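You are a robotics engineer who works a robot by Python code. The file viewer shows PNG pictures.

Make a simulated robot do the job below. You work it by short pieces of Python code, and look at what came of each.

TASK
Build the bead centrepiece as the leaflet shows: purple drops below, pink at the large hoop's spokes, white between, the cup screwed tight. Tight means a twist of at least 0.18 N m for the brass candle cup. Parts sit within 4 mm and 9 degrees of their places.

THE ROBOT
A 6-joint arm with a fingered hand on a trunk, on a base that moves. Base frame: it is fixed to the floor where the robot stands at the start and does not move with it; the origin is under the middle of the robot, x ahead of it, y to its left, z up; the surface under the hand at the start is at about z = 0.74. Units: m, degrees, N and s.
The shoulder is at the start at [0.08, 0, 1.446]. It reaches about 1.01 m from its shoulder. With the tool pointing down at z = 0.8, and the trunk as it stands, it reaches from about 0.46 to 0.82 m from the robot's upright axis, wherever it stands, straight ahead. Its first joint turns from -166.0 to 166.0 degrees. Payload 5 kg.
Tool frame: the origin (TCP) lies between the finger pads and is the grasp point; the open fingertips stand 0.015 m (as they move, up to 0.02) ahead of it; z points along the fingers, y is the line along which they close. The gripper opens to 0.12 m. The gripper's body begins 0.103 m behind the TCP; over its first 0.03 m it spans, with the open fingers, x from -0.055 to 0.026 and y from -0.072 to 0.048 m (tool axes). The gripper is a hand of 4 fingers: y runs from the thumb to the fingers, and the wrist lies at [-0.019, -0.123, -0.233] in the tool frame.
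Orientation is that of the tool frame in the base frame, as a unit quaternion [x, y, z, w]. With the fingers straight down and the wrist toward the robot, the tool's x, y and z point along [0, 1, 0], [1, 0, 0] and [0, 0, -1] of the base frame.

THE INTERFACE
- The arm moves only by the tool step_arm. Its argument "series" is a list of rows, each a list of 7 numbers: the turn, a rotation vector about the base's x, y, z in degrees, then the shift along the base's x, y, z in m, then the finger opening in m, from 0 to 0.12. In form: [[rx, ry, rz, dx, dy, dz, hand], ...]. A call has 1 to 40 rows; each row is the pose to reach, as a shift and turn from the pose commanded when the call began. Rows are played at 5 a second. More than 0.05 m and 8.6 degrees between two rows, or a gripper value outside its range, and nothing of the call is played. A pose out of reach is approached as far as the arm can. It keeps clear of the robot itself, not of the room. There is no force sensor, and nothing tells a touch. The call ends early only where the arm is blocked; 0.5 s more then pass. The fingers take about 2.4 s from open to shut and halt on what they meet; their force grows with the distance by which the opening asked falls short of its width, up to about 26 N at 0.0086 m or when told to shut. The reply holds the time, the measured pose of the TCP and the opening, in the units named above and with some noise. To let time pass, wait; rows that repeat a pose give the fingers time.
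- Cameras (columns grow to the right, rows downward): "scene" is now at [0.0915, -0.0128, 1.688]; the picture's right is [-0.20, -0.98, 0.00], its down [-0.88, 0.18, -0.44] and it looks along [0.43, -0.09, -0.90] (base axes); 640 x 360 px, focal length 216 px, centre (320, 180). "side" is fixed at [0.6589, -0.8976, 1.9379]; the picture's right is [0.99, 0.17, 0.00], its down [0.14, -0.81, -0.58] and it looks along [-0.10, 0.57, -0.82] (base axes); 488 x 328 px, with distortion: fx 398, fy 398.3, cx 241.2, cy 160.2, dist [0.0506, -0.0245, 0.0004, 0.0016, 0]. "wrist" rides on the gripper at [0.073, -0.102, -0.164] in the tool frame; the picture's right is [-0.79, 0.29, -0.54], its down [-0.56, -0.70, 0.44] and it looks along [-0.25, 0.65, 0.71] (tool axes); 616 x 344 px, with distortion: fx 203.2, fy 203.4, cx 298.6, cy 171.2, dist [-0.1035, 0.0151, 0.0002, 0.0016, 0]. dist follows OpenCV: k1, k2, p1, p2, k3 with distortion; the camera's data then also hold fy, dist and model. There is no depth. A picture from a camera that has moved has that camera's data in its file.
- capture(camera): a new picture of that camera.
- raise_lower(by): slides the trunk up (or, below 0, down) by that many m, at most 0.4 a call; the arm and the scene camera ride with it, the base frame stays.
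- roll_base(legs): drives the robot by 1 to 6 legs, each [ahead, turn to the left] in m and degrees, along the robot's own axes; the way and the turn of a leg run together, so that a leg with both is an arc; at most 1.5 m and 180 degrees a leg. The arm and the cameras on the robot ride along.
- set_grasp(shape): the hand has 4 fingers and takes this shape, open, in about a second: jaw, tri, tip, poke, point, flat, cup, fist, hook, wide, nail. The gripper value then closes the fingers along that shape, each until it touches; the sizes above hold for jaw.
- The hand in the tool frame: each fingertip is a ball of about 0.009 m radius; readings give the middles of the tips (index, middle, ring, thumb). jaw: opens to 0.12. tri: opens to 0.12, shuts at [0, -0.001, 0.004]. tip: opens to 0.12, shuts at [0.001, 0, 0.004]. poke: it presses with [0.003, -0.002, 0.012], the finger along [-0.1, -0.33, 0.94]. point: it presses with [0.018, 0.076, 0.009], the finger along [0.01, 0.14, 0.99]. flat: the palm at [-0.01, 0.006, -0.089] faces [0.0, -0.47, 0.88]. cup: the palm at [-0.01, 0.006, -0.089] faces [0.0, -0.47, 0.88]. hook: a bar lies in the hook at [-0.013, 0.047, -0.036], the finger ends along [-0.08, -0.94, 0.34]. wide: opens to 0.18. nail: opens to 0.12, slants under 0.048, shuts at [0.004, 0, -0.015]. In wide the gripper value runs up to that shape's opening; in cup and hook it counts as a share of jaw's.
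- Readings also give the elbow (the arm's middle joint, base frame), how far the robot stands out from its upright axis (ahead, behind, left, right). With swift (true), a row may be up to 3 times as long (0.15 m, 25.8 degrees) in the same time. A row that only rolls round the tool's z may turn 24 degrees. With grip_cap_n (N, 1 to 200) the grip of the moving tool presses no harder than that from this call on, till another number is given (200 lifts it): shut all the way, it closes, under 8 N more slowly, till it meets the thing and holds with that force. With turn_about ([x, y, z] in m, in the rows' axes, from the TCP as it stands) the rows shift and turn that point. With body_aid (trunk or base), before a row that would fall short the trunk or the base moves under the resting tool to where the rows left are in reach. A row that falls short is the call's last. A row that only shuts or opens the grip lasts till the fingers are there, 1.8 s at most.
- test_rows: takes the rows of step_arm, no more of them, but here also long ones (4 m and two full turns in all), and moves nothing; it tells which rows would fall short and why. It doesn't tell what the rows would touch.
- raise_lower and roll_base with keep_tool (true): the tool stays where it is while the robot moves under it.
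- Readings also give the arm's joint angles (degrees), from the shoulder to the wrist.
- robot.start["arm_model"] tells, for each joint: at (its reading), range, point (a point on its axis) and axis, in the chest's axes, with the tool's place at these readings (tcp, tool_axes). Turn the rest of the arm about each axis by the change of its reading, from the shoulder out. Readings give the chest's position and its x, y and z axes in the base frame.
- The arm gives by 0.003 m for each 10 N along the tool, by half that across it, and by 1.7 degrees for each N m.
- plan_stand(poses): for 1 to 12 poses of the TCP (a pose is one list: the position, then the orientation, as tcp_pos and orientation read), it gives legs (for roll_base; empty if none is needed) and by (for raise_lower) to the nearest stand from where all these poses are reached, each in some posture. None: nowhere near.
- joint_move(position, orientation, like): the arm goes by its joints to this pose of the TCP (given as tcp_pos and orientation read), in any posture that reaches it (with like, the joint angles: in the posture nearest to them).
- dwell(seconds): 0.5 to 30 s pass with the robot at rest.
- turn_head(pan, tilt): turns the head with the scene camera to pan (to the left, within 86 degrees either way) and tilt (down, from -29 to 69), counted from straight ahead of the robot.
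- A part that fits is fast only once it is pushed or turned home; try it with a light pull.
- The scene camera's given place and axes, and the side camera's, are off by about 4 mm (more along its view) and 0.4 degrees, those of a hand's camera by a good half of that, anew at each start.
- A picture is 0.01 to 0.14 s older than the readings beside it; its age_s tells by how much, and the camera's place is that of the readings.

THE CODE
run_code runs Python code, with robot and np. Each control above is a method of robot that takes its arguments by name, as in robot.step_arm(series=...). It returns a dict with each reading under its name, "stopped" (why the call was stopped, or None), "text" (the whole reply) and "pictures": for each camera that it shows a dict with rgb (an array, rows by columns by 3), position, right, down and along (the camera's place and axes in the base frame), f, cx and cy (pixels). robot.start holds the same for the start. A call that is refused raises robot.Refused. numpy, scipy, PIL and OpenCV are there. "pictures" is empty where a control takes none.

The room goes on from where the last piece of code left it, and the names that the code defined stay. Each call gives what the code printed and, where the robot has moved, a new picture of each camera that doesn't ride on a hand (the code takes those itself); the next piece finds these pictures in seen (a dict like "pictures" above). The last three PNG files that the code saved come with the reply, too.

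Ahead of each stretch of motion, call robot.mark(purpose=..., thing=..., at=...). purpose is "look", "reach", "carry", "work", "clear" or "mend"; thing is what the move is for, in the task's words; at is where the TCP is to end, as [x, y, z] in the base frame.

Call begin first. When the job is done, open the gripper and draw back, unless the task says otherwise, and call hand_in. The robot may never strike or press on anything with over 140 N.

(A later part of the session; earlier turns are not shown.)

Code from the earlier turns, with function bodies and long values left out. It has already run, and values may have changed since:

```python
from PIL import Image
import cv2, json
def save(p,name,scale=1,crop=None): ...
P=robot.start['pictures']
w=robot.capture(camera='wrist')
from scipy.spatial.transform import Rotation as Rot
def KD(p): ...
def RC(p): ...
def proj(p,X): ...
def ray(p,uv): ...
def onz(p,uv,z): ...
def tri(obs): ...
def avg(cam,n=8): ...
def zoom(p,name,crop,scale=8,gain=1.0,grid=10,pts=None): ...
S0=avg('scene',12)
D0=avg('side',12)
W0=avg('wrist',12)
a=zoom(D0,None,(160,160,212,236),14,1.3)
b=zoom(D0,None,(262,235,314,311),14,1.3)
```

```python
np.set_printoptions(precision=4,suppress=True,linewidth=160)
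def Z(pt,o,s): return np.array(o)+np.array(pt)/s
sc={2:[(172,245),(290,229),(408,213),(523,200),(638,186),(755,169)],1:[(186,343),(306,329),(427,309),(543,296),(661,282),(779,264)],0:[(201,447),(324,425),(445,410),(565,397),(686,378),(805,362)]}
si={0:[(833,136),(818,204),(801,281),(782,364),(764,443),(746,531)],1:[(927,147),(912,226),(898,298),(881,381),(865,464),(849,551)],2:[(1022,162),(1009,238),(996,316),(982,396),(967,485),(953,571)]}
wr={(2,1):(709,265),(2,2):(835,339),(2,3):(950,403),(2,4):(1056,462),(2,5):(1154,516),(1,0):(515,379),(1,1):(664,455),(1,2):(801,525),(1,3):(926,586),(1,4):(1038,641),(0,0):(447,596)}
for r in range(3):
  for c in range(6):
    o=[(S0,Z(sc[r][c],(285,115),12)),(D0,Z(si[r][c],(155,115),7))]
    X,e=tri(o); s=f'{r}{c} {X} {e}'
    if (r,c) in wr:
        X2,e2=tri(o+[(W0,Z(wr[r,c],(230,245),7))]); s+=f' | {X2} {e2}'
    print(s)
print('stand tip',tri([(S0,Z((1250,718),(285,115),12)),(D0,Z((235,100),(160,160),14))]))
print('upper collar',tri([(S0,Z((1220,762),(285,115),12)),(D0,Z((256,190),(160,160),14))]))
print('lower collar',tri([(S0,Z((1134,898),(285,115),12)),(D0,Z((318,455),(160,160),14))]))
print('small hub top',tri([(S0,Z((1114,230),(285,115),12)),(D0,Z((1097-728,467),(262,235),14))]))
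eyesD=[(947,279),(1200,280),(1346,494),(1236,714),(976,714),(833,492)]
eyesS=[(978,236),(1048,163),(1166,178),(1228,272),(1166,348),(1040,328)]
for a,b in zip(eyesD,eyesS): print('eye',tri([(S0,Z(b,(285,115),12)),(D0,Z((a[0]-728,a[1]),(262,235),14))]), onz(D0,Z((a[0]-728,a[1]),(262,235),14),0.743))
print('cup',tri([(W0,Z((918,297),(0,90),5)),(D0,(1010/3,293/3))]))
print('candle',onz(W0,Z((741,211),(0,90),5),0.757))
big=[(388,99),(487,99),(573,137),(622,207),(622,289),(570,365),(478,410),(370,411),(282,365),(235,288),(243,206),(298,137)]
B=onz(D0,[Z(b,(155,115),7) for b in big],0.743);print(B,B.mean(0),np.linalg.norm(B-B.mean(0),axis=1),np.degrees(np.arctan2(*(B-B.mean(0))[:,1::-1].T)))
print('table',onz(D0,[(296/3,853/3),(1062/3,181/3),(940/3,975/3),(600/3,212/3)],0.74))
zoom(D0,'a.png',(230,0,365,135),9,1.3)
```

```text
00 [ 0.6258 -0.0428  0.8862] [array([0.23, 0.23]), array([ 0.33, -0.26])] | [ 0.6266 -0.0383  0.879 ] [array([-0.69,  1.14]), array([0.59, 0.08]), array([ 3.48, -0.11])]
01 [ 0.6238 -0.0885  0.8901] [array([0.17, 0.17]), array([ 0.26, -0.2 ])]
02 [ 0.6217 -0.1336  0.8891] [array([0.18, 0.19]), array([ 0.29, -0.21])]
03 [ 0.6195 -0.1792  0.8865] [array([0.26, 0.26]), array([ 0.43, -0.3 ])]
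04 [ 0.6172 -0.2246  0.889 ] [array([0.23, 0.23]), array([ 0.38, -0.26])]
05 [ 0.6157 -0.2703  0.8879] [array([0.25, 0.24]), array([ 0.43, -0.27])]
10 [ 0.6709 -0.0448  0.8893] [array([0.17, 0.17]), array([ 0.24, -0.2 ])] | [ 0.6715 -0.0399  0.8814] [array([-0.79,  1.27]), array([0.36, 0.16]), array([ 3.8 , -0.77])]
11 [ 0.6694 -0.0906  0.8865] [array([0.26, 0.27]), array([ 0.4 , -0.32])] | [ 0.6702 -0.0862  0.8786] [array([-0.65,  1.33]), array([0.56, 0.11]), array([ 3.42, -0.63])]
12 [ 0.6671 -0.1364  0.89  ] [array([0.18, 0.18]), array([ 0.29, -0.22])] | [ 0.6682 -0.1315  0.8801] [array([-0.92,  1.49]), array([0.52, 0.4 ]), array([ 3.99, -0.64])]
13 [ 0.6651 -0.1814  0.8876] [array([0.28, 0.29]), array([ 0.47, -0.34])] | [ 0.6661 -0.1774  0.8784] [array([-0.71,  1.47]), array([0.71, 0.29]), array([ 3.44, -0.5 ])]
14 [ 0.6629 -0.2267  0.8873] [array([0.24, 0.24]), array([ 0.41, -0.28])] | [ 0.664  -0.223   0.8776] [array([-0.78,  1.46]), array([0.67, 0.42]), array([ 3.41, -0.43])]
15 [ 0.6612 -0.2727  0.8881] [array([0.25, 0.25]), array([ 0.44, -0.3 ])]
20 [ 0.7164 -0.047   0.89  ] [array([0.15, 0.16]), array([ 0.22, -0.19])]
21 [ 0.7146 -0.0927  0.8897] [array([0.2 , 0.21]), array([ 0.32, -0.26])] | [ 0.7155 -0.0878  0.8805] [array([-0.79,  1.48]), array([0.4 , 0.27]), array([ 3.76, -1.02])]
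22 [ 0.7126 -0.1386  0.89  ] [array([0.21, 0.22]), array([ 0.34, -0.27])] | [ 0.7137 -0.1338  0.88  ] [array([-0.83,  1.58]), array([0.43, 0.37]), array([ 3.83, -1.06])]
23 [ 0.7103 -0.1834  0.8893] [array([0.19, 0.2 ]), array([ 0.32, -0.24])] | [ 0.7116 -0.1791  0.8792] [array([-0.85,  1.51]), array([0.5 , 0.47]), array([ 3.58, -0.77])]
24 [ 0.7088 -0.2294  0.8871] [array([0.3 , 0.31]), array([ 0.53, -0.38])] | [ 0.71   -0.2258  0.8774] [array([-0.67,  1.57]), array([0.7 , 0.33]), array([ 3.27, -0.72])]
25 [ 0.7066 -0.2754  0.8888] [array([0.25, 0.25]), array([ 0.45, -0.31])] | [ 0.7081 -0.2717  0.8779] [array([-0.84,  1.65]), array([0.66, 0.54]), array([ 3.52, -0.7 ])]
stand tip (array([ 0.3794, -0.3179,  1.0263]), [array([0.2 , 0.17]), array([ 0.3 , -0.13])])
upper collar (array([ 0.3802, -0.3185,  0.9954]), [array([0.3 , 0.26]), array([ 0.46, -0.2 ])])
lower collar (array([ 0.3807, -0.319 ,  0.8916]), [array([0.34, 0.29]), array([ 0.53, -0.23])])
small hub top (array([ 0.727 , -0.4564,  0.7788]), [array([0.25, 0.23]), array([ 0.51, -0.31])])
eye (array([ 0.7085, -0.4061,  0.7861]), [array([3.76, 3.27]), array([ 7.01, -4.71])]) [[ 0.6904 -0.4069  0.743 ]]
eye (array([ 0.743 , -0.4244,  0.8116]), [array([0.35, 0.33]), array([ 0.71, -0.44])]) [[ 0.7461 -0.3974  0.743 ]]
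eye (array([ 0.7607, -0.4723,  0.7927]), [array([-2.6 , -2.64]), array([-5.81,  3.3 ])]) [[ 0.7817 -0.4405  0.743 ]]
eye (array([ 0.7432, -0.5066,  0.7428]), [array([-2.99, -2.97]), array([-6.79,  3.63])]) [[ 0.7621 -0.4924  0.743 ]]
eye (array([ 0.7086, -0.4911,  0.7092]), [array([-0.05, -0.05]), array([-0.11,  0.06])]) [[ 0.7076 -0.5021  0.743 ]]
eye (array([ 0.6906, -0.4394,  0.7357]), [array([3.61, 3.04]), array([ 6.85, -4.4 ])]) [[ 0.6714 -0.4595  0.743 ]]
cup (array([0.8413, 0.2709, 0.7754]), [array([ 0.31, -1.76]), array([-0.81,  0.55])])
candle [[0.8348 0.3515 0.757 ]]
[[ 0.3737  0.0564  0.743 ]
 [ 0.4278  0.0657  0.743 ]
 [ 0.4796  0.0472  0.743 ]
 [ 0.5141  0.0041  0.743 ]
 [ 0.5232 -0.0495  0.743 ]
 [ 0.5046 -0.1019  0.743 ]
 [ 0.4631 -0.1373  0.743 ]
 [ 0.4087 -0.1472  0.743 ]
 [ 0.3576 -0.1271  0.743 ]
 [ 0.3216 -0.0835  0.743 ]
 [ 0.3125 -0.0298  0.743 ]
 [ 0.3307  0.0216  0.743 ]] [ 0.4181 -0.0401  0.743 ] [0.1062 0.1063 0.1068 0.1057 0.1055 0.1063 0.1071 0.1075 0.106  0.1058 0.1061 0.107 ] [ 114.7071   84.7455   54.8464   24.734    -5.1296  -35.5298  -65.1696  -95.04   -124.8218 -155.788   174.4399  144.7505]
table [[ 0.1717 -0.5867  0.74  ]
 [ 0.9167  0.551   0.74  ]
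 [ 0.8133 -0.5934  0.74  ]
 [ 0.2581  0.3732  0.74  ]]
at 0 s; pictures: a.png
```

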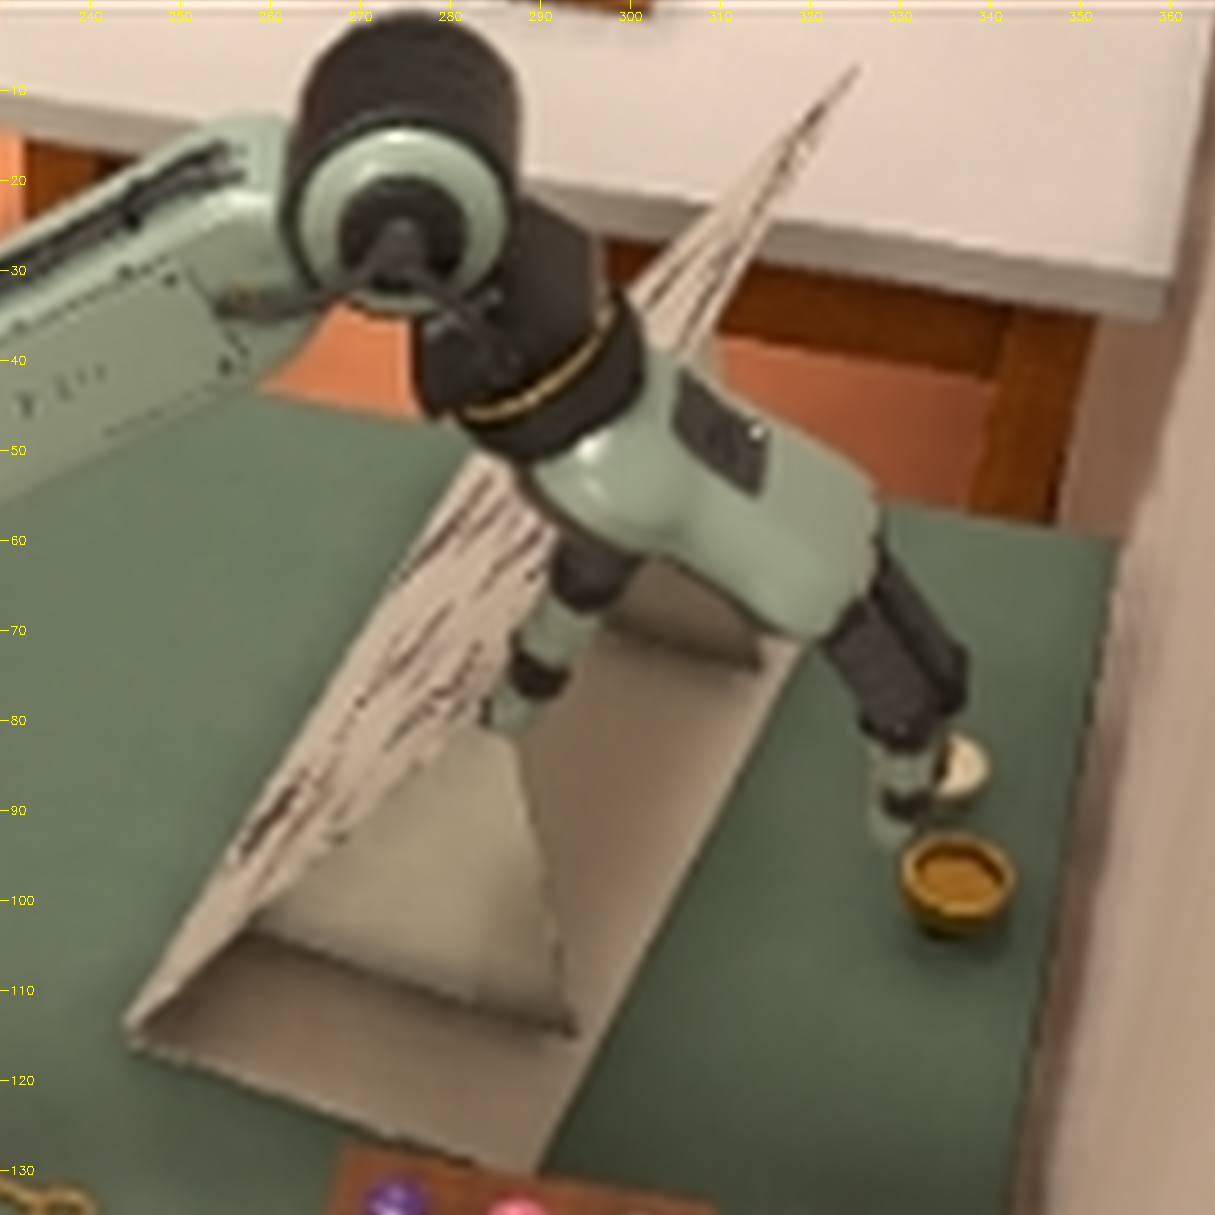

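```python
from scipy.optimize import least_squares
AM=robot.start['arm_model']
q0=np.array(AM['at']);JR=np.array(AM['range']);JP=np.array(AM['point']);JA=np.array(AM['axis'])
TA=np.array(AM['tool_axes']).T; TP=np.array(AM['tcp'])
IDX=[0,1,3,4,5,6]
def rodr(a,t):
    a=a/np.linalg.norm(a);K=np.array([[0,-a[2],a[1]],[a[2],0,-a[0]],[-a[1],a[0],0]])
    return np.eye(3)+np.sin(t)*K+(1-np.cos(t))*K@K
def fk(q,chest=(0,0,1.446),full=False):
    R=np.eye(3);t=np.zeros(3);pts={}
    for i in IDX:
        pts[i]=R@JP[i]+t+chest
        Ri=rodr(JA[i],np.radians(q[i]-q0[i])); ti=JP[i]-Ri@JP[i]
        t=R@ti+t;R=R@Ri
    if full: return R@TP+t+chest,R@TA,pts
    return R@TP+t+chest,R@TA
def ik(p,R,chest=(0,0,1.446),qi=None):
    qi=q0.copy() if qi is None else np.array(qi,float)
    def f(x):
        q=qi.copy();q[IDX]=x;a,b=fk(q,chest)
        return np.r_[(a-p)*1000,Rot.from_matrix(b@R.T).as_rotvec()*300]
    x0=np.clip(qi[IDX],JR[IDX,0]+1e-3,JR[IDX,1]-1e-3)
    s=least_squares(f,x0,bounds=(JR[IDX,0],JR[IDX,1]),max_nfev=60)
    q=qi.copy();q[IDX]=s.x
    return q,np.linalg.norm(s.fun)
R0=np.array([[0,1,0],[1,0,0],[0,0,-1.]])
def TR(yaw,ty=0,tx=0):
    # yaw: heading of the tool's y; ty>0: the hand leans toward the tool's -x; tx>0: the hand leans toward the tool's +y
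    return Rot.from_euler('z',yaw,degrees=True).as_matrix()@R0@Rot.from_euler('y',ty,degrees=True).as_matrix()@Rot.from_euler('x',tx,degrees=True).as_matrix()
print(TR(0,30)@[0,0,-1],TR(0,0,30)@[0,0,-1])
eS=eyesS[1:]+eyesS[:1]
for a,b in zip(eyesD,eS): print('eye',tri([(S0,Z(b,(285,115),12)),(D0,Z((a[0]-728,a[1]),(262,235),14))]))
print('leaflet TL',tri([(S0,Z((35,72),(155,125),11)),(D0,Z((860,62),(230,0),9))]))
print('leaflet TR',tri([(W0,Z((1243,988),(0,90),5)),(S0,Z((1200,122),(155,125),11))]))
print('leaflet BL',onz(S0,Z((303,742),(155,125),11),0.745),'BR',onz(D0,Z((125,1025),(230,0),9),0.745),'foot rear',onz(D0,[Z((530,1175),(230,0),9),Z((808,645),(230,0),9)],0.745))
print('wall',onz(D0,[Z((1120,540),(230,0),9),Z((1020,1210),(230,0),9),(940/3,975/3)],0.74),onz(W0,[(107,71),(428,316)],0.74))
print('robot start',{k:robot.start[k] for k in ('chest position','robot x, y, heading')})
for name,p in (('stand',(0.38,-0.318,0.90)),('standtop',(0.38,-0.318,1.04))):
  for cz in (1.446,1.55):
    for sgn in (1,-1):
        q=ik(np.array(p),TR(-40),(0,0,cz))[0];out=[]
        for d in range(0,200,20):
            q,e=ik(np.array(p),TR(-40+sgn*d),(0,0,cz),q)
            if e>2:break
            out.append((-40+sgn*d,np.round(q[IDX]).astype(int).tolist()))
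        print(name,cz,out)
```

```text
[ 0.    -0.5    0.866] [0.5   0.    0.866]
eye (array([ 0.7067, -0.4257,  0.8322]), [array([3.77, 3.27]), array([ 7.06, -4.73])])
eye (array([ 0.7251, -0.449 ,  0.8387]), [array([-2.46, -2.47]), array([-5.26,  3.  ])])
eye (array([ 0.7409, -0.481 ,  0.7789]), [array([-5.64, -6.12]), array([-13.36,   6.66])])
eye (array([ 0.7454, -0.4902,  0.6898]), [array([-3.21, -3.23]), array([-7.33,  3.86])])
eye (array([ 0.7289, -0.4639,  0.6781]), [array([3.29, 2.78]), array([ 6.47, -4.19])])
eye (array([ 0.7067, -0.4303,  0.7609]), [array([7.28, 5.73]), array([13.  , -9.35])])
leaflet TL (array([0.7443, 0.4913, 1.0234]), [array([-0.44, -0.33]), array([-0.27,  0.43])])
leaflet TR (array([0.6351, 0.0967, 1.0191]), [array([ 9.07, -2.31]), array([-1.1 ,  1.36])])
leaflet BL [[0.6132 0.5437 0.745 ]] BR [[0.489  0.1543 0.745 ]] foot rear [[0.6745 0.0991 0.745 ]
 [0.7719 0.4483 0.745 ]]
wall [[ 0.9186  0.5535  0.74  ]
 [ 0.882   0.119   0.74  ]
 [ 0.8133 -0.5934  0.74  ]] [[ 0.9145  0.5372  0.74  ]
 [ 0.8039 -0.6389  0.74  ]]
robot start {'chest position': [0.0005, -0.0004, 1.446], 'robot x, y, heading': [-0.0027, 0.0004, 0.1]}
stand 1.446 [(-40, [53, -7, 119, 8, -77, -12]), (-20, [59, -3, 116, 22, -83, -36]), (0, [62, 2, 110, 32, -92, -55]), (20, [63, 8, 103, 38, -103, -72]), (40, [62, 13, 96, 39, -112, -88])]
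stand 1.446 [(-40, [53, -7, 119, 8, -77, -12]), (-60, [45, -8, 120, -9, -77, 14]), (-80, [38, -5, 118, -24, -84, 39]), (-100, [33, -1, 114, -34, -95, 59]), (-120, [30, 4, 107, -39, -107, 76])]
stand 1.55 [(-40, [53, -9, 104, 9, -59, -15]), (-20, [59, -5, 100, 24, -67, -43]), (0, [62, 0, 95, 33, -78, -65]), (20, [63, 6, 88, 37, -89, -82]), (40, [62, 12, 79, 37, -99, -99]), (60, [60, 18, 71, 33, -107, -115]), (80, [56, 23, 63, 27, -113, -131])]
stand 1.55 [(-40, [53, -9, 104, 9, -59, -15]), (-60, [45, -9, 104, -10, -59, 18]), (-80, [38, -7, 102, -26, -68, 46]), (-100, [33, -3, 98, -34, -81, 69]), (-120, [30, 3, 92, -37, -93, 87]), (-140, [30, 9, 84, -36, -104, 104]), (-160, [32, 15, 76, -31, -112, 121])]
standtop 1.446 [(-40, [53, 4, 135, 8, -102, -9]), (-20, [59, 7, 131, 23, -106, -26]), (0, [62, 11, 125, 35, -112, -42])]
standtop 1.446 [(-40, [53, 4, 135, 8, -102, -9]), (-60, [45, 3, 136, -9, -103, 10]), (-80, [38, 5, 134, -25, -108, 28]), (-100, [33, 8, 129, -38, -115, 44])]
standtop 1.55 [(-40, [53, -5, 124, 8, -83, -11]), (-20, [59, -2, 121, 22, -89, -33]), (0, [62, 4, 115, 33, -98, -52]), (20, [63, 9, 108, 39, -107, -68])]
standtop 1.55 [(-40, [53, -5, 124, 8, -83, -11]), (-60, [45, -6, 125, -9, -83, 13]), (-80, [38, -4, 123, -24, -90, 36]), (-100, [33, 1, 118, -34, -100, 55]), (-120, [30, 6, 112, -40, -112, 72])]
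at 0 s; pictures: none, as the robot has not moved
```

```python
eS=eyesS[-1:]+eyesS[:-1]
for a,b in zip(eyesD,eS): print('eye',tri([(S0,Z(b,(285,115),12)),(D0,Z((a[0]-728,a[1]),(262,235),14))]))
def vline(p,uv,xy):
    d=ray(p,uv)[0];o=p['position'];t=np.dot(np.array(xy)-o[:2],d[:2])/np.dot(d[:2],d[:2]);return o+t*d
print('drop bottoms',vline(S0,Z((333,572),(285,115),12),(0.6238,-0.0885)),vline(S0,Z((445,558),(285,115),12),(0.6217,-0.1336)),vline(S0,Z((560,503),(285,115),12),(0.6195,-0.1792)),vline(S0,Z((665,528),(285,115),12),(0.6172,-0.2246)),vline(S0,Z((775,512),(285,115),12),(0.6157,-0.2703)))
print('rack corners',tri([(S0,Z((905,422),(285,115),12)),(D0,Z((672,597),(155,115),7))]),tri([(S0,Z((820,130),(285,115),12)),(D0,Z((997,656),(155,115),7))]),tri([(S0,Z((858,582),(285,115),12)),(D0,Z((668,722),(155,115),7))]))
a=robot.capture(camera='wrist');b=robot.capture(camera='wrist');print(np.abs(a['pictures']['wrist']['rgb'].astype(int)-b['pictures']['wrist']['rgb']).mean(),a.keys())
robot.mark(purpose='reach',thing='small hoop',at=[0.727,-0.45,0.77])
r=robot.set_grasp(shape='tip');print(r['text'])
W1=avg('wrist',6);D1=avg('side',6)
zoom(W1,'a.png',(150,60,616,344),3,1.6,20)
zoom(D1,'b.png',(250,0,365,115),9,1.3)
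```

```text
eye (array([ 0.6917, -0.4146,  0.7657]), [array([0.34, 0.31]), array([ 0.66, -0.4 ])])
eye (array([ 0.7465, -0.4041,  0.7631]), [array([0.33, 0.31]), array([ 0.66, -0.42])])
eye (array([ 0.7808, -0.447 ,  0.7624]), [array([0.18, 0.18]), array([ 0.39, -0.24])])
eye (array([ 0.7622, -0.4973,  0.7612]), [array([0.27, 0.25]), array([ 0.58, -0.35])])
eye (array([ 0.7079, -0.507 ,  0.7605]), [array([0.19, 0.17]), array([ 0.4 , -0.23])])
eye (array([ 0.6726, -0.4657,  0.7632]), [array([0.26, 0.23]), array([ 0.52, -0.3 ])])
drop bottoms [ 0.6239 -0.0879  0.786 ] [ 0.6217 -0.1337  0.785 ] [ 0.6194 -0.1796  0.8153] [ 0.6172 -0.2246  0.7851] [ 0.6155 -0.2706  0.785 ]
rack corners (array([ 0.5883, -0.3028,  0.8781]), [array([0.26, 0.24]), array([ 0.45, -0.27])]) (array([ 0.7289, -0.3086,  0.8788]), [array([0.11, 0.11]), array([ 0.2 , -0.14])]) (array([ 0.5887, -0.3032,  0.7601]), [array([0.21, 0.19]), array([ 0.37, -0.22])])
6.384140931742676 dict_keys(['stopped', 'text', 'taken', 'pictures'])
time_s: 0.9
tcp_pos: [0.7104, 0.0842, 1.0126]
orientation: [0.707, 0.707, 0.0, 0.0]
grip_width: 0.1161
shape: tip
fingertips: [[0.0, 0.0636, 0.005], [-0.0123, -0.0043, -0.0489], [-0.0336, -0.0082, -0.0629], [0.0005, -0.0695, 0.0022]]
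joint angles: [-7.3, 24.6, 0.0, 98.5, -4.4, -86.4, 6.1]
elbow: [0.2817, 0.027, 1.0903]
trunk travel left (down, up): [-0.725, 0.115]
robot x, y, heading: [-0.0027, 0.0004, 0.1]
stands out: [0.786, 0.296, 0.338, 0.338]
chest position: [0.0004, -0.0004, 1.446]
chest axes: [[1.0, 0.0, 0.0], [0.0, 1.0, 0.0], [0.0, 0.0, 1.0]]
head pan, tilt: [-11.8, 63.8]
at 1 s; pictures: scene, side, a.png, b.png
```

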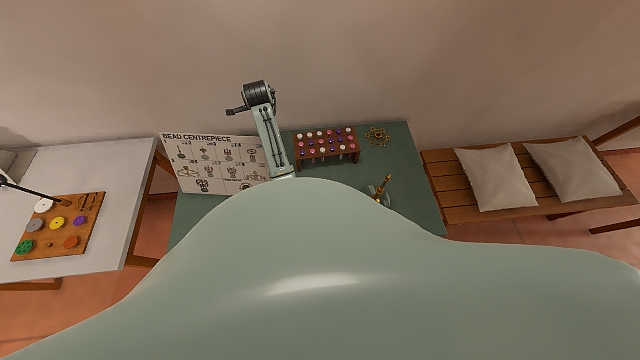

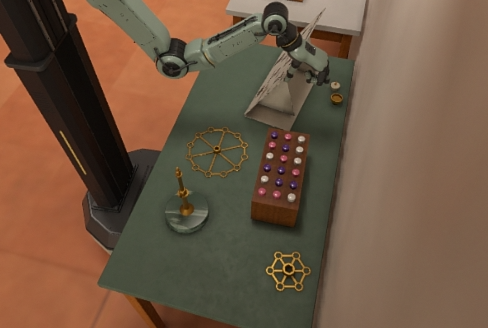

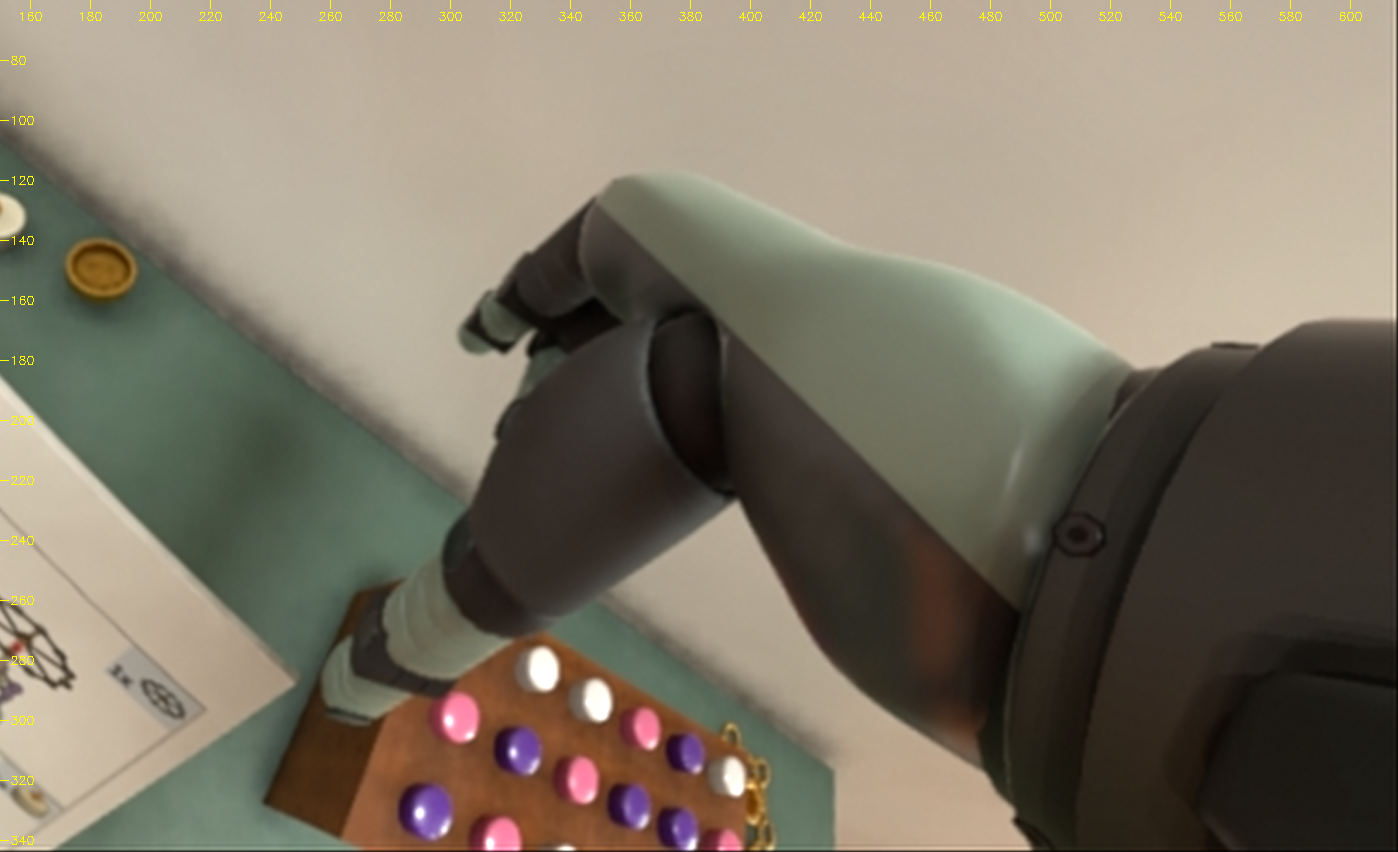

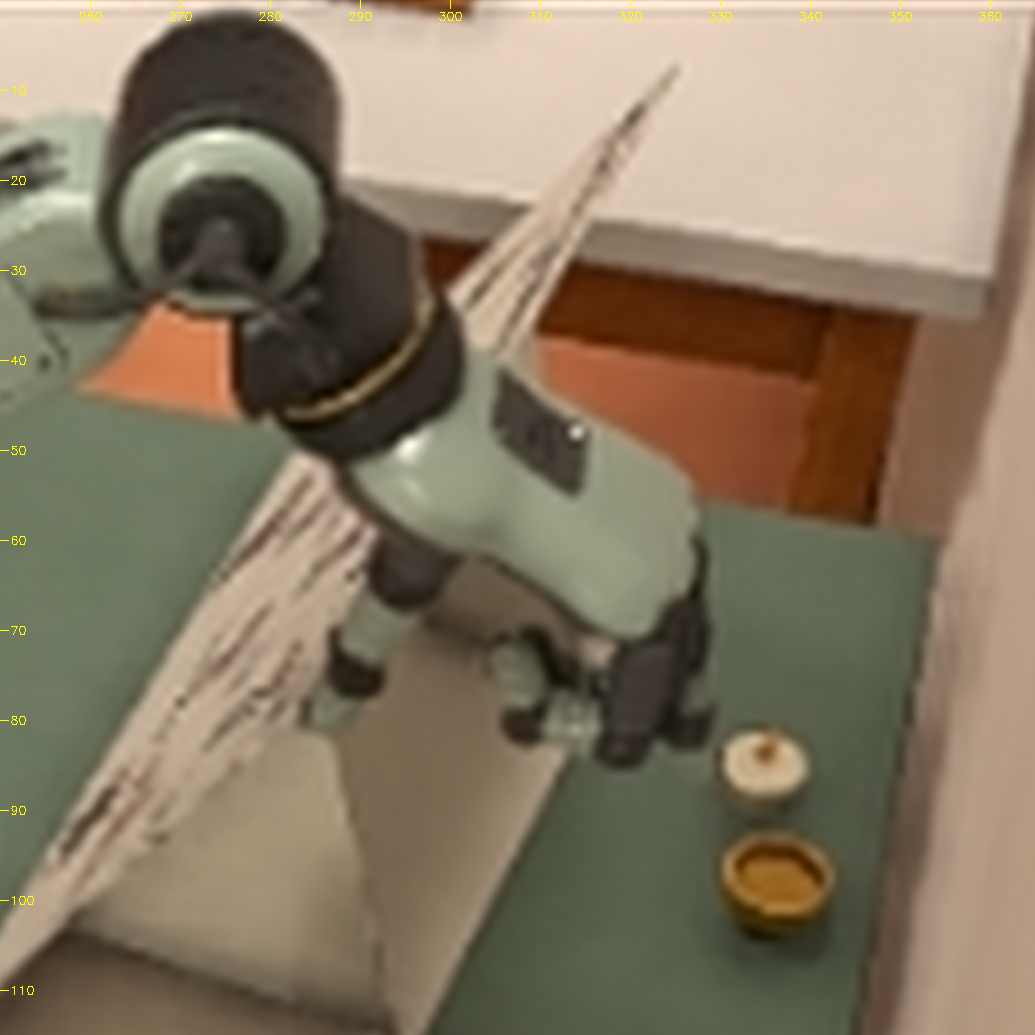

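```python
def yawrange(p,cz,ty,tx=0,y0=None,step=10):
    p=np.array(p,float)
    if y0 is None: y0=np.degrees(np.arctan2(p[1],p[0]))+ty
    ok=[]
    for sgn in (1,-1):
        q=q0.copy();q[0]=-np.degrees(np.arctan2(p[1],p[0]))
        for d in range(0,200,step):
            q,e=ik(p,TR(y0+sgn*d,ty,tx),(0,0,cz),q)
            if e>1 or abs(q[5])>112 or q[3]<8 or q[3]>145: break
            ok.append(round(y0+sgn*d))
    return (min(ok),max(ok)) if ok else None
for cz in (1.446,1.38,1.33,1.28): print('pick',cz,yawrange((0.727,-0.45,0.755),cz,32),yawrange((0.727,-0.45,0.88),cz,32))
for cz in (1.446,1.50,1.555):
    print('stand',cz,[yawrange((0.38,-0.318,z),cz,32) for z in (0.89,1.0,1.07)])
print('TR',tri([(W0,Z((1243,988),(0,90),5)),(D0,Z((490,715),(230,0),9))]))
```

```text
pick 1.446 None None
pick 1.38 None None
pick 1.33 None None
pick 1.28 None None
stand 1.446 [(-158, 12), None, None]
stand 1.5 [(-168, 42), (-148, -8), None]
stand 1.555 [(-188, 32), (-158, 12), (-148, -8)]
TR (array([0.6335, 0.0979, 1.0052]), [array([ 0.21, -0.63]), array([-0.14,  0.01])])
at 1 s; pictures: none, as the robot has not moved
```

```python
def yawrange(p,cz,ty,tx=0,y0=None,step=10):
    p=np.array(p,float)
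    if y0 is None: y0=np.degrees(np.arctan2(p[1],p[0]))-ty
    ok=[]
    for sgn in (1,-1):
        q=q0.copy();q[0]=-np.degrees(np.arctan2(p[1],p[0]))
        for d in range(0,200,step):
            q,e=ik(p,TR(y0+sgn*d,ty,tx),(0,0,cz),q)
            if e>1 or abs(q[5])>112 or q[3]<8 or q[3]>145: break
            ok.append(round(y0+sgn*d))
    return (min(ok),max(ok)) if ok else None
for cz in (1.446,1.38,1.33,1.28): print('pick',cz,yawrange((0.727,-0.45,0.755),cz,32),yawrange((0.727,-0.45,0.88),cz,32))
for cz in (1.446,1.50,1.555):
    print('stand',cz,[yawrange((0.38,-0.318,z),cz,32) for z in (0.89,1.0,1.07)])
for yaw in (-30,-45,-60,-75):
    q,e=ik(np.array((0.727,-0.45,0.755)),TR(yaw,32),(0,0,1.32));_,R,pts=fk(q,(0,0,1.32),True)
    print(yaw,np.round(q),round(e,1),'elbow',pts[3],'wrist',pts[5],'cam',np.array((0.727,-0.45,0.755))+R@[0.073,-0.102,-0.164])

from scipy.interpolate import PchipInterpolator
from scipy.spatial.transform import Slerp
ST={'p':np.array([0.7102,0.0839,1.0126]),'R':R0.copy(),'g':0.12,'last':r}
def meas(r): return np.array(r['tcp_pos']),Rot.from_quat(r['orientation']).as_matrix()
def make_rows(wps,v=0.04,w=7.0,blend=0.03,ease=True,minrows=1,gv=0.02):
    # wps: list of (p,R,g); rounded corners, eased ends
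    P=[ST['p']]+[np.array(a[0],float) for a in wps];Rs=[ST['R']]+[a[1] for a in wps];G=[ST['g']]+[a[2] for a in wps]
    n=len(P)
    seg=[max(np.linalg.norm(P[i+1]-P[i])/v,np.degrees(Rot.from_matrix(Rs[i+1]@Rs[i].T).magnitude())/w,abs(G[i+1]-G[i])/gv,1e-3) for i in range(n-1)]
    T=np.r_[0,np.cumsum(seg)];sl=Slerp(T,Rot.from_matrix(np.array(Rs)));P=np.array(P)
    def lin(t): return np.array([np.interp(t,T,P[:,k]) for k in range(3)])
    def pos(t):
        for i in range(1,n-1):
            b=min(blend/v,seg[i-1]/2,seg[i]/2)
            if b>0 and abs(t-T[i])<b:
                u=(t-T[i]+b)/(2*b);return (1-u)**2*lin(T[i]-b)+2*u*(1-u)*P[i]+u*u*lin(T[i]+b)
        return lin(t)
    L=T[-1]
    if ease and L>1.5:
        N=max(int(np.ceil(L+2)),minrows);a=min(2.,N/2)
        def s(x):
            vm=L/(N-a)
            if x<a: return vm*x*x/(2*a)
            if x>N-a: return L-vm*(N-x)**2/(2*a)
            return vm*(x-a/2)
        ts=[s(k) for k in range(1,N+1)]
    else:
        N=max(int(np.ceil(L)),minrows);ts=[L*k/N for k in range(1,N+1)]
    rows=[]
    for t in ts:
        t=min(max(t,0),L)
        rv=Rot.from_matrix(sl(t).as_matrix()@ST['R'].T).as_rotvec(degrees=True)
        rows.append([float(x) for x in np.r_[rv,pos(t)-ST['p'],np.interp(t,T,G)]])
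    return rows
def play(rows,quiet=False,**kw):
    r=robot.step_arm(series=rows,**kw);ST['last']=r
    pm,Rm=meas(r);l=rows[-1]
    if r['stopped']:
        print('STOPPED',r['text']);ST['p'],ST['R']=pm,Rm
    else:
        ST['p']=ST['p']+l[3:6];ST['R']=Rot.from_rotvec(l[:3],degrees=True).as_matrix()@ST['R']
    ST['g']=l[6]
    if not quiet: print('t',r['time_s'],'n',len(rows),'p',pm,'err mm',np.round((pm-ST['p'])*1000,1),'rot',np.round(Rot.from_matrix(Rm@ST['R'].T).as_rotvec(degrees=True),2),'w',r['grip_width'],'tips',r['fingertips'][0],r['fingertips'][3],'chest',r['chest position'][2],'q',r['joint angles'])
    return r
def go(wps,v=0.04,w=7.0,blend=0.03,ease=True,minrows=1,gv=0.02,test=False,**kw):
    rows=make_rows(wps,v,w,blend,ease,minrows,gv)
    if test: t=robot.test_rows(series=rows);print(len(rows),t['text']);return t
    return play(rows,**kw)
def trunk(by,keep=False):
    r=robot.raise_lower(by=by,keep_tool=keep) if keep else robot.raise_lower(by=by)
    c0=ST['last']['chest position'][2];ST['last']=r
    if not keep: ST['p']=ST['p']+[0,0,r['chest position'][2]-c0]
    pm,Rm=meas(r);print('t',r['time_s'],r['stopped'],'p',pm,'err mm',np.round((pm-ST['p'])*1000,1),'chest',r['chest position'],r['trunk travel left (down, up)']);return r
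go([((0.71,-0.02,1.03),TR(-5,4),0.11),((0.72,-0.40,1.0),TR(-45,32),0.065)],test=True)
```

```text
pick 1.446 None (-114, -54)
pick 1.38 None (-124, -34)
pick 1.33 (-114, -54) (-134, -34)
pick 1.28 (-124, -44) (-144, -24)
stand 1.446 [(-162, 8), (-142, -12), (-132, -32)]
stand 1.5 [(-172, 38), (-152, -2), (-142, -22)]
stand 1.555 [(-182, 28), (-162, 8), (-152, -12)]
-30 [ 47.  56.   0.  12.  52. -44. -36.] 32.1 elbow [ 0.3255 -0.26    1.1218] wrist [ 0.531  -0.4775  0.956 ] cam [ 0.6263 -0.409   0.9305]
-45 [ 45.  54.   0.  12.  48. -34. -22.] 2.9 elbow [ 0.3302 -0.2501  1.1149] wrist [ 0.5395 -0.4593  0.9434] cam [ 0.6373 -0.3947  0.9325]
-60 [ 42.  40.   0.  41.  21. -37.  17.] 0.0 elbow [ 0.2983 -0.1944  1.0341] wrist [ 0.5444 -0.4135  0.9422] cam [ 0.6544 -0.3742  0.9328]
-75 [ 37.  36.   0.  49.  -3. -37.  50.] 0.0 elbow [ 0.2943 -0.1641  1.0128] wrist [ 0.56   -0.3675  0.9422] cam [ 0.6765 -0.3579  0.9328]
15 every row is in reach
fingertips at the last pose, as now bent (base frame): [[0.767, -0.443, 0.996], [0.691, -0.423, 1.036], [0.67, -0.437, 1.036], [0.671, -0.35, 0.998]]
at 1 s; pictures: scene, side
```

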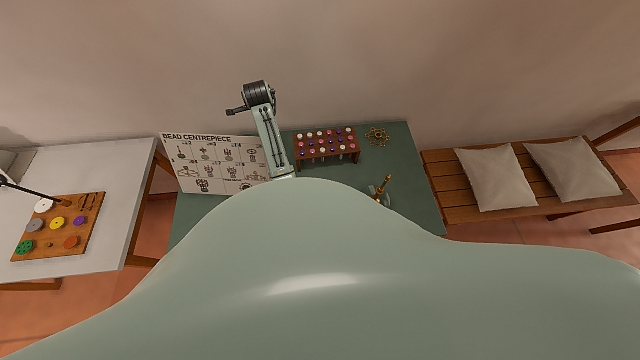

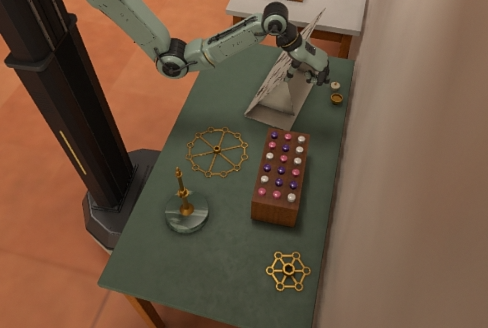

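```python
def line_sph(a,b,ra,rb,n): return [(np.array(a)*(1-t)+np.array(b)*t,ra*(1-t)+rb*t) for t in np.linspace(0,1,n)]
def spheres(q,chest,g=0.04):
    p,R,pts=fk(q,np.array(chest),True)
    sh,el,fa,wr=pts[1],pts[3],pts[4],pts[5]
    S=[(c,r,'upper') for c,r in line_sph(sh,el,0.06,0.058,10)]
    S+=[(c,r,'elbow') for c,r in line_sph(el,fa,0.06,0.052,4)]
    S+=[(c,r,'fore') for c,r in line_sph(fa,wr,0.052,0.042,12)]
    T=lambda v:p+R@np.array(v)
    S+=[(wr,0.058,'wrist')]
    S+=[(c,r,'cuff') for c,r in line_sph(wr,T((-0.019,-0.06,-0.149)),0.045,0.042,5)]
    for x in (-0.035,0.004):
        S+=[(T((x,c[0],c[1])),r,'palm') for c,r in line_sph((-0.045,-0.135),(0.03,-0.095),0.027,0.023,4)]
    S+=[(T(c),r,'cam') for c,r in line_sph((0.073,-0.102,-0.164),(0.081,-0.122,-0.186),0.022,0.025,2)]
    S+=[(T(c),r,'camarm') for c,r in line_sph((0.081,-0.122,-0.186),(0.0,-0.09,-0.19),0.018,0.018,4)]
    yt=g/2+0.009
    S+=[(T(c),r,'thumb') for c,r in line_sph((0.005,-0.05,-0.105),(0,-yt-0.018,-0.04),0.02,0.013,5)]
    S+=[(T(c),r,'thumbtip') for c,r in line_sph((0,-yt-0.018,-0.04),(0,-yt,0.004),0.013,0.009,5)]
    S+=[(T(c),r,'index') for c,r in line_sph((0.012,0.035,-0.085),(0.005,yt+0.018,-0.035),0.014,0.012,5)]
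    S+=[(T(c),r,'indextip') for c,r in line_sph((0.005,yt+0.018,-0.035),(0,yt,0.005),0.012,0.009,5)]
    for x,dz in ((-0.013,0),(-0.035,-0.012)):
        for a,b in (((0.035,-0.085),(0.035,-0.03+dz)),((0.035,-0.03+dz),(0.003,-0.024+dz)),((0.003,-0.024+dz),(-0.005,-0.049+dz))):
            S+=[(T((x,c[0],c[1])),r,'curl') for c,r in line_sph(a,b,0.012,0.011,3)]
    return S
def overlay(p,S,crop,scale,gain=1.3):
    im=zoom(p,None,crop,scale,gain,20)
    for c,r,n in S:
        d=np.dot(c-p['position'],p['along'])
        if d<0.03: continue
        u,v=proj(p,c)[0];cv2.circle(im,(int((u-crop[0])*scale),int((v-crop[1])*scale)),int(r*p['f']/d*scale),(0,255,255),1)
    return im
S=spheres(np.array(r['joint angles']),(0.0004,-0.0004,1.446),0.116)
Image.fromarray(overlay(D1,S,(80,0,350,115),5.5)).save('a.png')
Image.fromarray(overlay(S0,S,(200,60,330,190),8)).save('b.png')
```

```text
at 1 s; pictures: a.png, b.png
```

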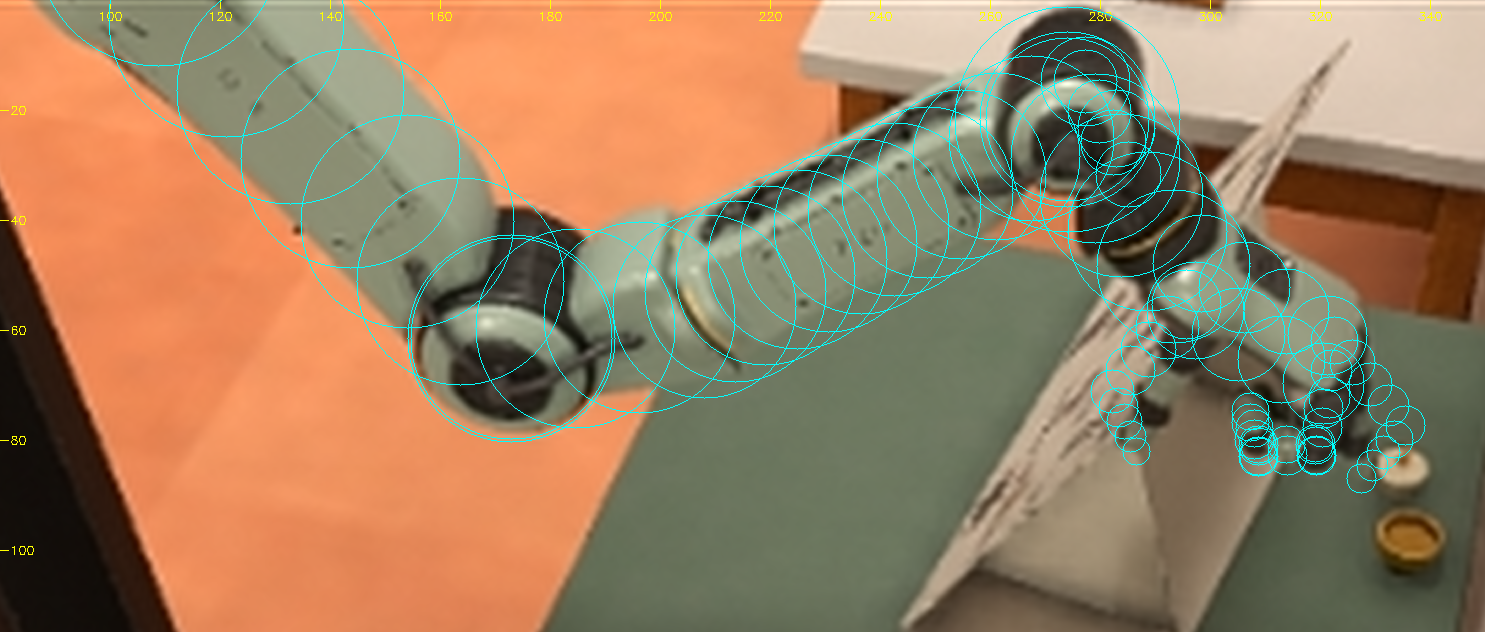

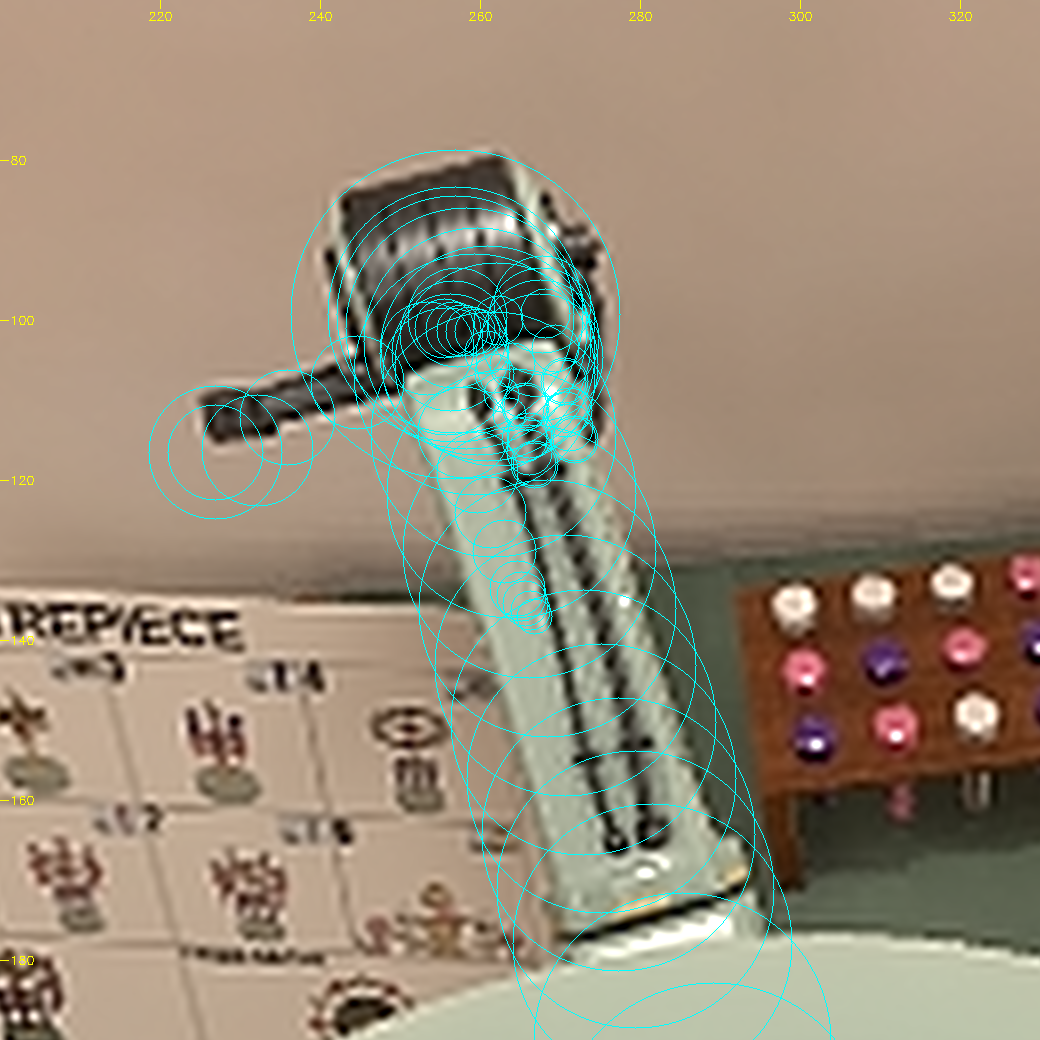

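```python
def d_box(C,cen,yaw,half):
    Rz=Rot.from_euler('z',yaw,degrees=True).as_matrix() if np.isscalar(yaw) else yaw
    L=np.abs((C-cen)@Rz)-half
    return np.linalg.norm(np.maximum(L,0),axis=1)+np.minimum(L.max(1),0)
def d_cyl(C,xy,r,z0,z1):
    a=np.linalg.norm(C[:,:2]-xy,axis=1)-r;b=np.abs(C[:,2]-(z0+z1)/2)-(z1-z0)/2
    return np.hypot(np.maximum(a,0),np.maximum(b,0))+np.minimum(np.maximum(a,b),0)
POST=np.array([0.38,-0.314])
BL,BR_,TL_=np.array([0.613,0.54,0.745]),np.array([0.489,0.15,0.745]),np.array([0.75,0.49,1.015])
TR_=np.array([0.633,0.0995,1.01])
e1=(BL-BR_)/np.linalg.norm(BL-BR_);e2=TR_-BR_;e2-=e1*(e2@e1);hh=np.linalg.norm(e2);e2/=hh
LR=np.c_[e1,e2,np.cross(e1,e2)];LC=(BL+BR_+TL_+TR_)/4
OBS={'post':lambda C:d_cyl(C,POST,0.011,0.74,1.025),
 'rack':lambda C:d_box(C,np.array([0.666,-0.155,0.81]),-2.6,np.array([0.072,0.148,0.072])),
 'wall':lambda C:((0.8133-C[:,0])*0.9958+(C[:,1]+0.5934)*0.0914),
 'leaflet':lambda C:d_box(C,LC,LR,np.array([0.21,hh/2+0.003,0.004])),
 'table':lambda C:C[:,2]-0.74}
def clear(q,chest,g=0.04,skip=(),obs=None):
    S=[s for s in spheres(q,chest,g) if s[2] not in skip];C=np.array([s[0] for s in S]);r=np.array([s[1] for s in S]);out={}
    for k,f in (obs or OBS).items():
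        d=f(C)-r;i=d.argmin();out[k]=(round(float(d[i])*1000),S[i][2])
    return out
for ty in (25,32):
 for cz in (1.30,1.33,1.35,1.37):
  for yaw in (-65,-75,-85,-95):
    qi=np.array([37,36,0,49,-3,-37,50.])
    q,e=ik(np.array((0.727,-0.45,0.76)),TR(yaw,ty),(0,0,cz),qi)
    if e<1: print(ty,cz,yaw,np.round(q[IDX]),clear(q,(0,0,cz),0.06,('thumbtip','indextip')))
```

```text
25 1.3 -65 [ 38.  39.  50.   3. -45.  34.] {'post': (-1, 'fore'), 'rack': (58, 'cam'), 'wall': (67, 'index'), 'leaflet': (347, 'elbow'), 'table': (24, 'curl')}
25 1.3 -75 [ 36.  38.  52.  -9. -47.  52.] {'post': (19, 'fore'), 'rack': (44, 'wrist'), 'wall': (77, 'index'), 'leaflet': (331, 'elbow'), 'table': (24, 'curl')}
25 1.3 -85 [ 33.  38.  52. -20. -50.  68.] {'post': (39, 'fore'), 'rack': (31, 'wrist'), 'wall': (87, 'index'), 'leaflet': (315, 'elbow'), 'table': (24, 'curl')}
25 1.3 -95 [ 30.  40.  49. -29. -54.  83.] {'post': (57, 'fore'), 'rack': (21, 'cuff'), 'wall': (80, 'cam'), 'leaflet': (300, 'elbow'), 'table': (24, 'curl')}
25 1.33 -65 [ 38.  40.  42.   3. -39.  34.] {'post': (-1, 'fore'), 'rack': (58, 'cam'), 'wall': (67, 'index'), 'leaflet': (353, 'elbow'), 'table': (24, 'curl')}
25 1.33 -75 [ 36.  39.  45. -11. -41.  53.] {'post': (19, 'fore'), 'rack': (44, 'wrist'), 'wall': (77, 'index'), 'leaflet': (336, 'elbow'), 'table': (24, 'curl')}
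25 1.33 -85 [ 33.  39.  44. -22. -45.  71.] {'post': (39, 'fore'), 'rack': (31, 'wrist'), 'wall': (87, 'index'), 'leaflet': (320, 'elbow'), 'table': (24, 'curl')}
25 1.33 -95 [ 30.  41.  41. -32. -49.  87.] {'post': (57, 'fore'), 'rack': (21, 'cuff'), 'wall': (80, 'cam'), 'leaflet': (304, 'elbow'), 'table': (24, 'curl')}
25 1.35 -65 [ 38.  42.  36.   3. -34.  33.] {'post': (-1, 'fore'), 'rack': (58, 'cam'), 'wall': (67, 'index'), 'leaflet': (358, 'elbow'), 'table': (24, 'curl')}
25 1.35 -75 [ 36.  40.  39. -12. -37.  54.] {'post': (19, 'fore'), 'rack': (44, 'wrist'), 'wall': (77, 'index'), 'leaflet': (340, 'elbow'), 'table': (24, 'curl')}
25 1.35 -85 [ 33.  41.  38. -24. -40.  74.] {'post': (38, 'fore'), 'rack': (31, 'wrist'), 'wall': (87, 'index'), 'leaflet': (323, 'elbow'), 'table': (24, 'curl')}
25 1.35 -95 [ 30.  43.  33. -35. -44.  91.] {'post': (57, 'elbow'), 'rack': (21, 'cuff'), 'wall': (80, 'cam'), 'leaflet': (306, 'elbow'), 'table': (24, 'curl')}
25 1.37 -65 [ 38.  45.  26.   4. -27.  32.] {'post': (-2, 'fore'), 'rack': (58, 'cam'), 'wall': (67, 'index'), 'leaflet': (364, 'elbow'), 'table': (24, 'curl')}
25 1.37 -75 [ 36.  43.  30. -14. -31.  57.] {'post': (18, 'fore'), 'rack': (44, 'wrist'), 'wall': (77, 'index'), 'leaflet': (344, 'elbow'), 'table': (24, 'curl')}
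25 1.37 -85 [ 33.  43.  29. -28. -35.  78.] {'post': (38, 'fore'), 'rack': (31, 'wrist'), 'wall': (87, 'index'), 'leaflet': (326, 'elbow'), 'table': (24, 'curl')}
25 1.37 -95 [ 30.  47.  21. -41. -38.  99.] {'post': (59, 'elbow'), 'rack': (21, 'cuff'), 'wall': (80, 'cam'), 'leaflet': (310, 'elbow'), 'table': (24, 'curl')}
32 1.3 -65 [ 40.  37.  51.  12. -42.  30.] {'post': (-16, 'fore'), 'rack': (64, 'cam'), 'wall': (71, 'index'), 'leaflet': (355, 'elbow'), 'table': (20, 'curl')}
32 1.3 -75 [ 37.  35.  55.  -3. -42.  50.] {'post': (7, 'fore'), 'rack': (40, 'wrist'), 'wall': (81, 'index'), 'leaflet': (338, 'elbow'), 'table': (20, 'curl')}
32 1.3 -85 [ 34.  34.  56. -16. -45.  68.] {'post': (29, 'fore'), 'rack': (19, 'wrist'), 'wall': (91, 'index'), 'leaflet': (321, 'elbow'), 'table': (20, 'curl')}
32 1.3 -95 [ 31.  35.  54. -28. -49.  85.] {'post': (51, 'fore'), 'rack': (9, 'wrist'), 'wall': (101, 'index'), 'leaflet': (304, 'elbow'), 'table': (20, 'curl')}
32 1.33 -65 [ 40.  39.  43.  13. -35.  28.] {'post': (-16, 'fore'), 'rack': (64, 'cam'), 'wall': (71, 'index'), 'leaflet': (362, 'elbow'), 'table': (20, 'curl')}
32 1.33 -75 [ 37.  36.  47.  -3. -36.  50.] {'post': (7, 'fore'), 'rack': (40, 'wrist'), 'wall': (81, 'index'), 'leaflet': (344, 'elbow'), 'table': (20, 'curl')}
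32 1.33 -85 [ 34.  36.  48. -18. -39.  71.] {'post': (29, 'fore'), 'rack': (19, 'wrist'), 'wall': (91, 'index'), 'leaflet': (326, 'elbow'), 'table': (20, 'curl')}
32 1.33 -95 [ 31.  37.  46. -31. -44.  89.] {'post': (51, 'fore'), 'rack': (9, 'wrist'), 'wall': (101, 'index'), 'leaflet': (307, 'elbow'), 'table': (20, 'curl')}
32 1.35 -65 [ 40.  40.  36.  15. -30.  26.] {'post': (-16, 'fore'), 'rack': (64, 'cam'), 'wall': (71, 'index'), 'leaflet': (368, 'elbow'), 'table': (20, 'curl')}
32 1.35 -75 [ 37.  37.  41.  -3. -32.  51.] {'post': (6, 'fore'), 'rack': (40, 'wrist'), 'wall': (81, 'index'), 'leaflet': (348, 'elbow'), 'table': (20, 'curl')}
32 1.35 -85 [ 34.  37.  43. -20. -35.  73.] {'post': (29, 'fore'), 'rack': (19, 'wrist'), 'wall': (91, 'index'), 'leaflet': (329, 'elbow'), 'table': (20, 'curl')}
32 1.35 -95 [ 31.  38.  40. -33. -40.  93.] {'post': (51, 'fore'), 'rack': (9, 'wrist'), 'wall': (101, 'index'), 'leaflet': (310, 'elbow'), 'table': (20, 'curl')}
32 1.37 -65 [ 40.  44.  25.  19. -24.  21.] {'post': (-16, 'fore'), 'rack': (64, 'cam'), 'wall': (71, 'index'), 'leaflet': (374, 'elbow'), 'table': (20, 'curl')}
32 1.37 -75 [ 37.  40.  34.  -4. -26.  51.] {'post': (6, 'fore'), 'rack': (40, 'wrist'), 'wall': (81, 'index'), 'leaflet': (352, 'elbow'), 'table': (20, 'curl')}
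32 1.37 -85 [ 34.  39.  35. -23. -30.  77.] {'post': (29, 'fore'), 'rack': (19, 'wrist'), 'wall': (91, 'index'), 'leaflet': (332, 'elbow'), 'table': (20, 'curl')}
32 1.37 -95 [ 31.  41.  32. -38. -35.  99.] {'post': (51, 'fore'), 'rack': (9, 'wrist'), 'wall': (101, 'index'), 'leaflet': (313, 'elbow'), 'table': (20, 'curl')}
at 1 s; pictures: none, as the robot has not moved
```

```python
def check(rows,skip=(),obs=None,chest=None,q=None,verbose=True):
    q=np.array(ST['last']['joint angles']) if q is None else q
    chest=np.array(ST['last']['chest position']) if chest is None else chest
    best={};worst=0;Q=[]
    for i,l in enumerate(rows):
        q,e=ik(ST['p']+l[3:6],Rot.from_rotvec(l[:3],degrees=True).as_matrix()@ST['R'],chest,q);worst=max(worst,e);Q.append(q)
        for k,v in clear(q,chest,l[6],skip,obs).items():
            if k not in best or v[0]<best[k][0]: best[k]=v+(i,)
    Q=np.array(Q)
    if verbose: print('rows',len(rows),'ik',round(worst,2),best,'qmin',np.round(Q.min(0)[IDX]),'qmax',np.round(Q.max(0)[IDX]))
    return worst,best
rows=make_rows([((0.71,0.0,1.02),TR(-3,1),0.116),((0.722,-0.45,0.985),TR(-82,28),0.065)])
e,b=check(rows)
t=robot.test_rows(series=rows);print(t['text'])
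if e<1 and b['post'][0]>20 and 'every row' in t['text']:
    robot.mark(purpose='reach',thing='small hoop',at=[0.727,-0.45,0.77])
    r=play(rows)
    W2=avg('wrist',8);D2=avg('side',8);S2=avg('scene',8);r2=r
    zoom(W2,'a.png',(0,0,616,344),2.4,1.5,50)
```

```text
rows 16 ik 0.0 {'post': (80, 'elbow', 15), 'rack': (96, 'thumbtip', 11), 'wall': (58, 'index', 4), 'leaflet': (13, 'thumbtip', 0), 'table': (232, 'indextip', 15)} qmin [ -6.  22.  68. -13. -87.   2.] qmax [ 35.  36. 101.  -0. -60.  59.]
every row is in reach
fingertips at the last pose, as now bent (base frame): [[0.733, -0.513, 0.98], [0.687, -0.451, 1.023], [0.662, -0.449, 1.025], [0.713, -0.38, 0.983]]
t 4.6 n 16 p [ 0.7219 -0.449   0.9854] err mm [-0.1  1.   0.4] rot [0.09 0.04 0.18] w 0.0589 tips [0.0003, 0.0365, 0.005] [0.0, -0.0398, 0.0034] chest 1.446 q [34.8, 35.4, 0.0, 68.6, -12.3, -60.4, 58.4]
at 5 s; pictures: scene, side, a.png
```

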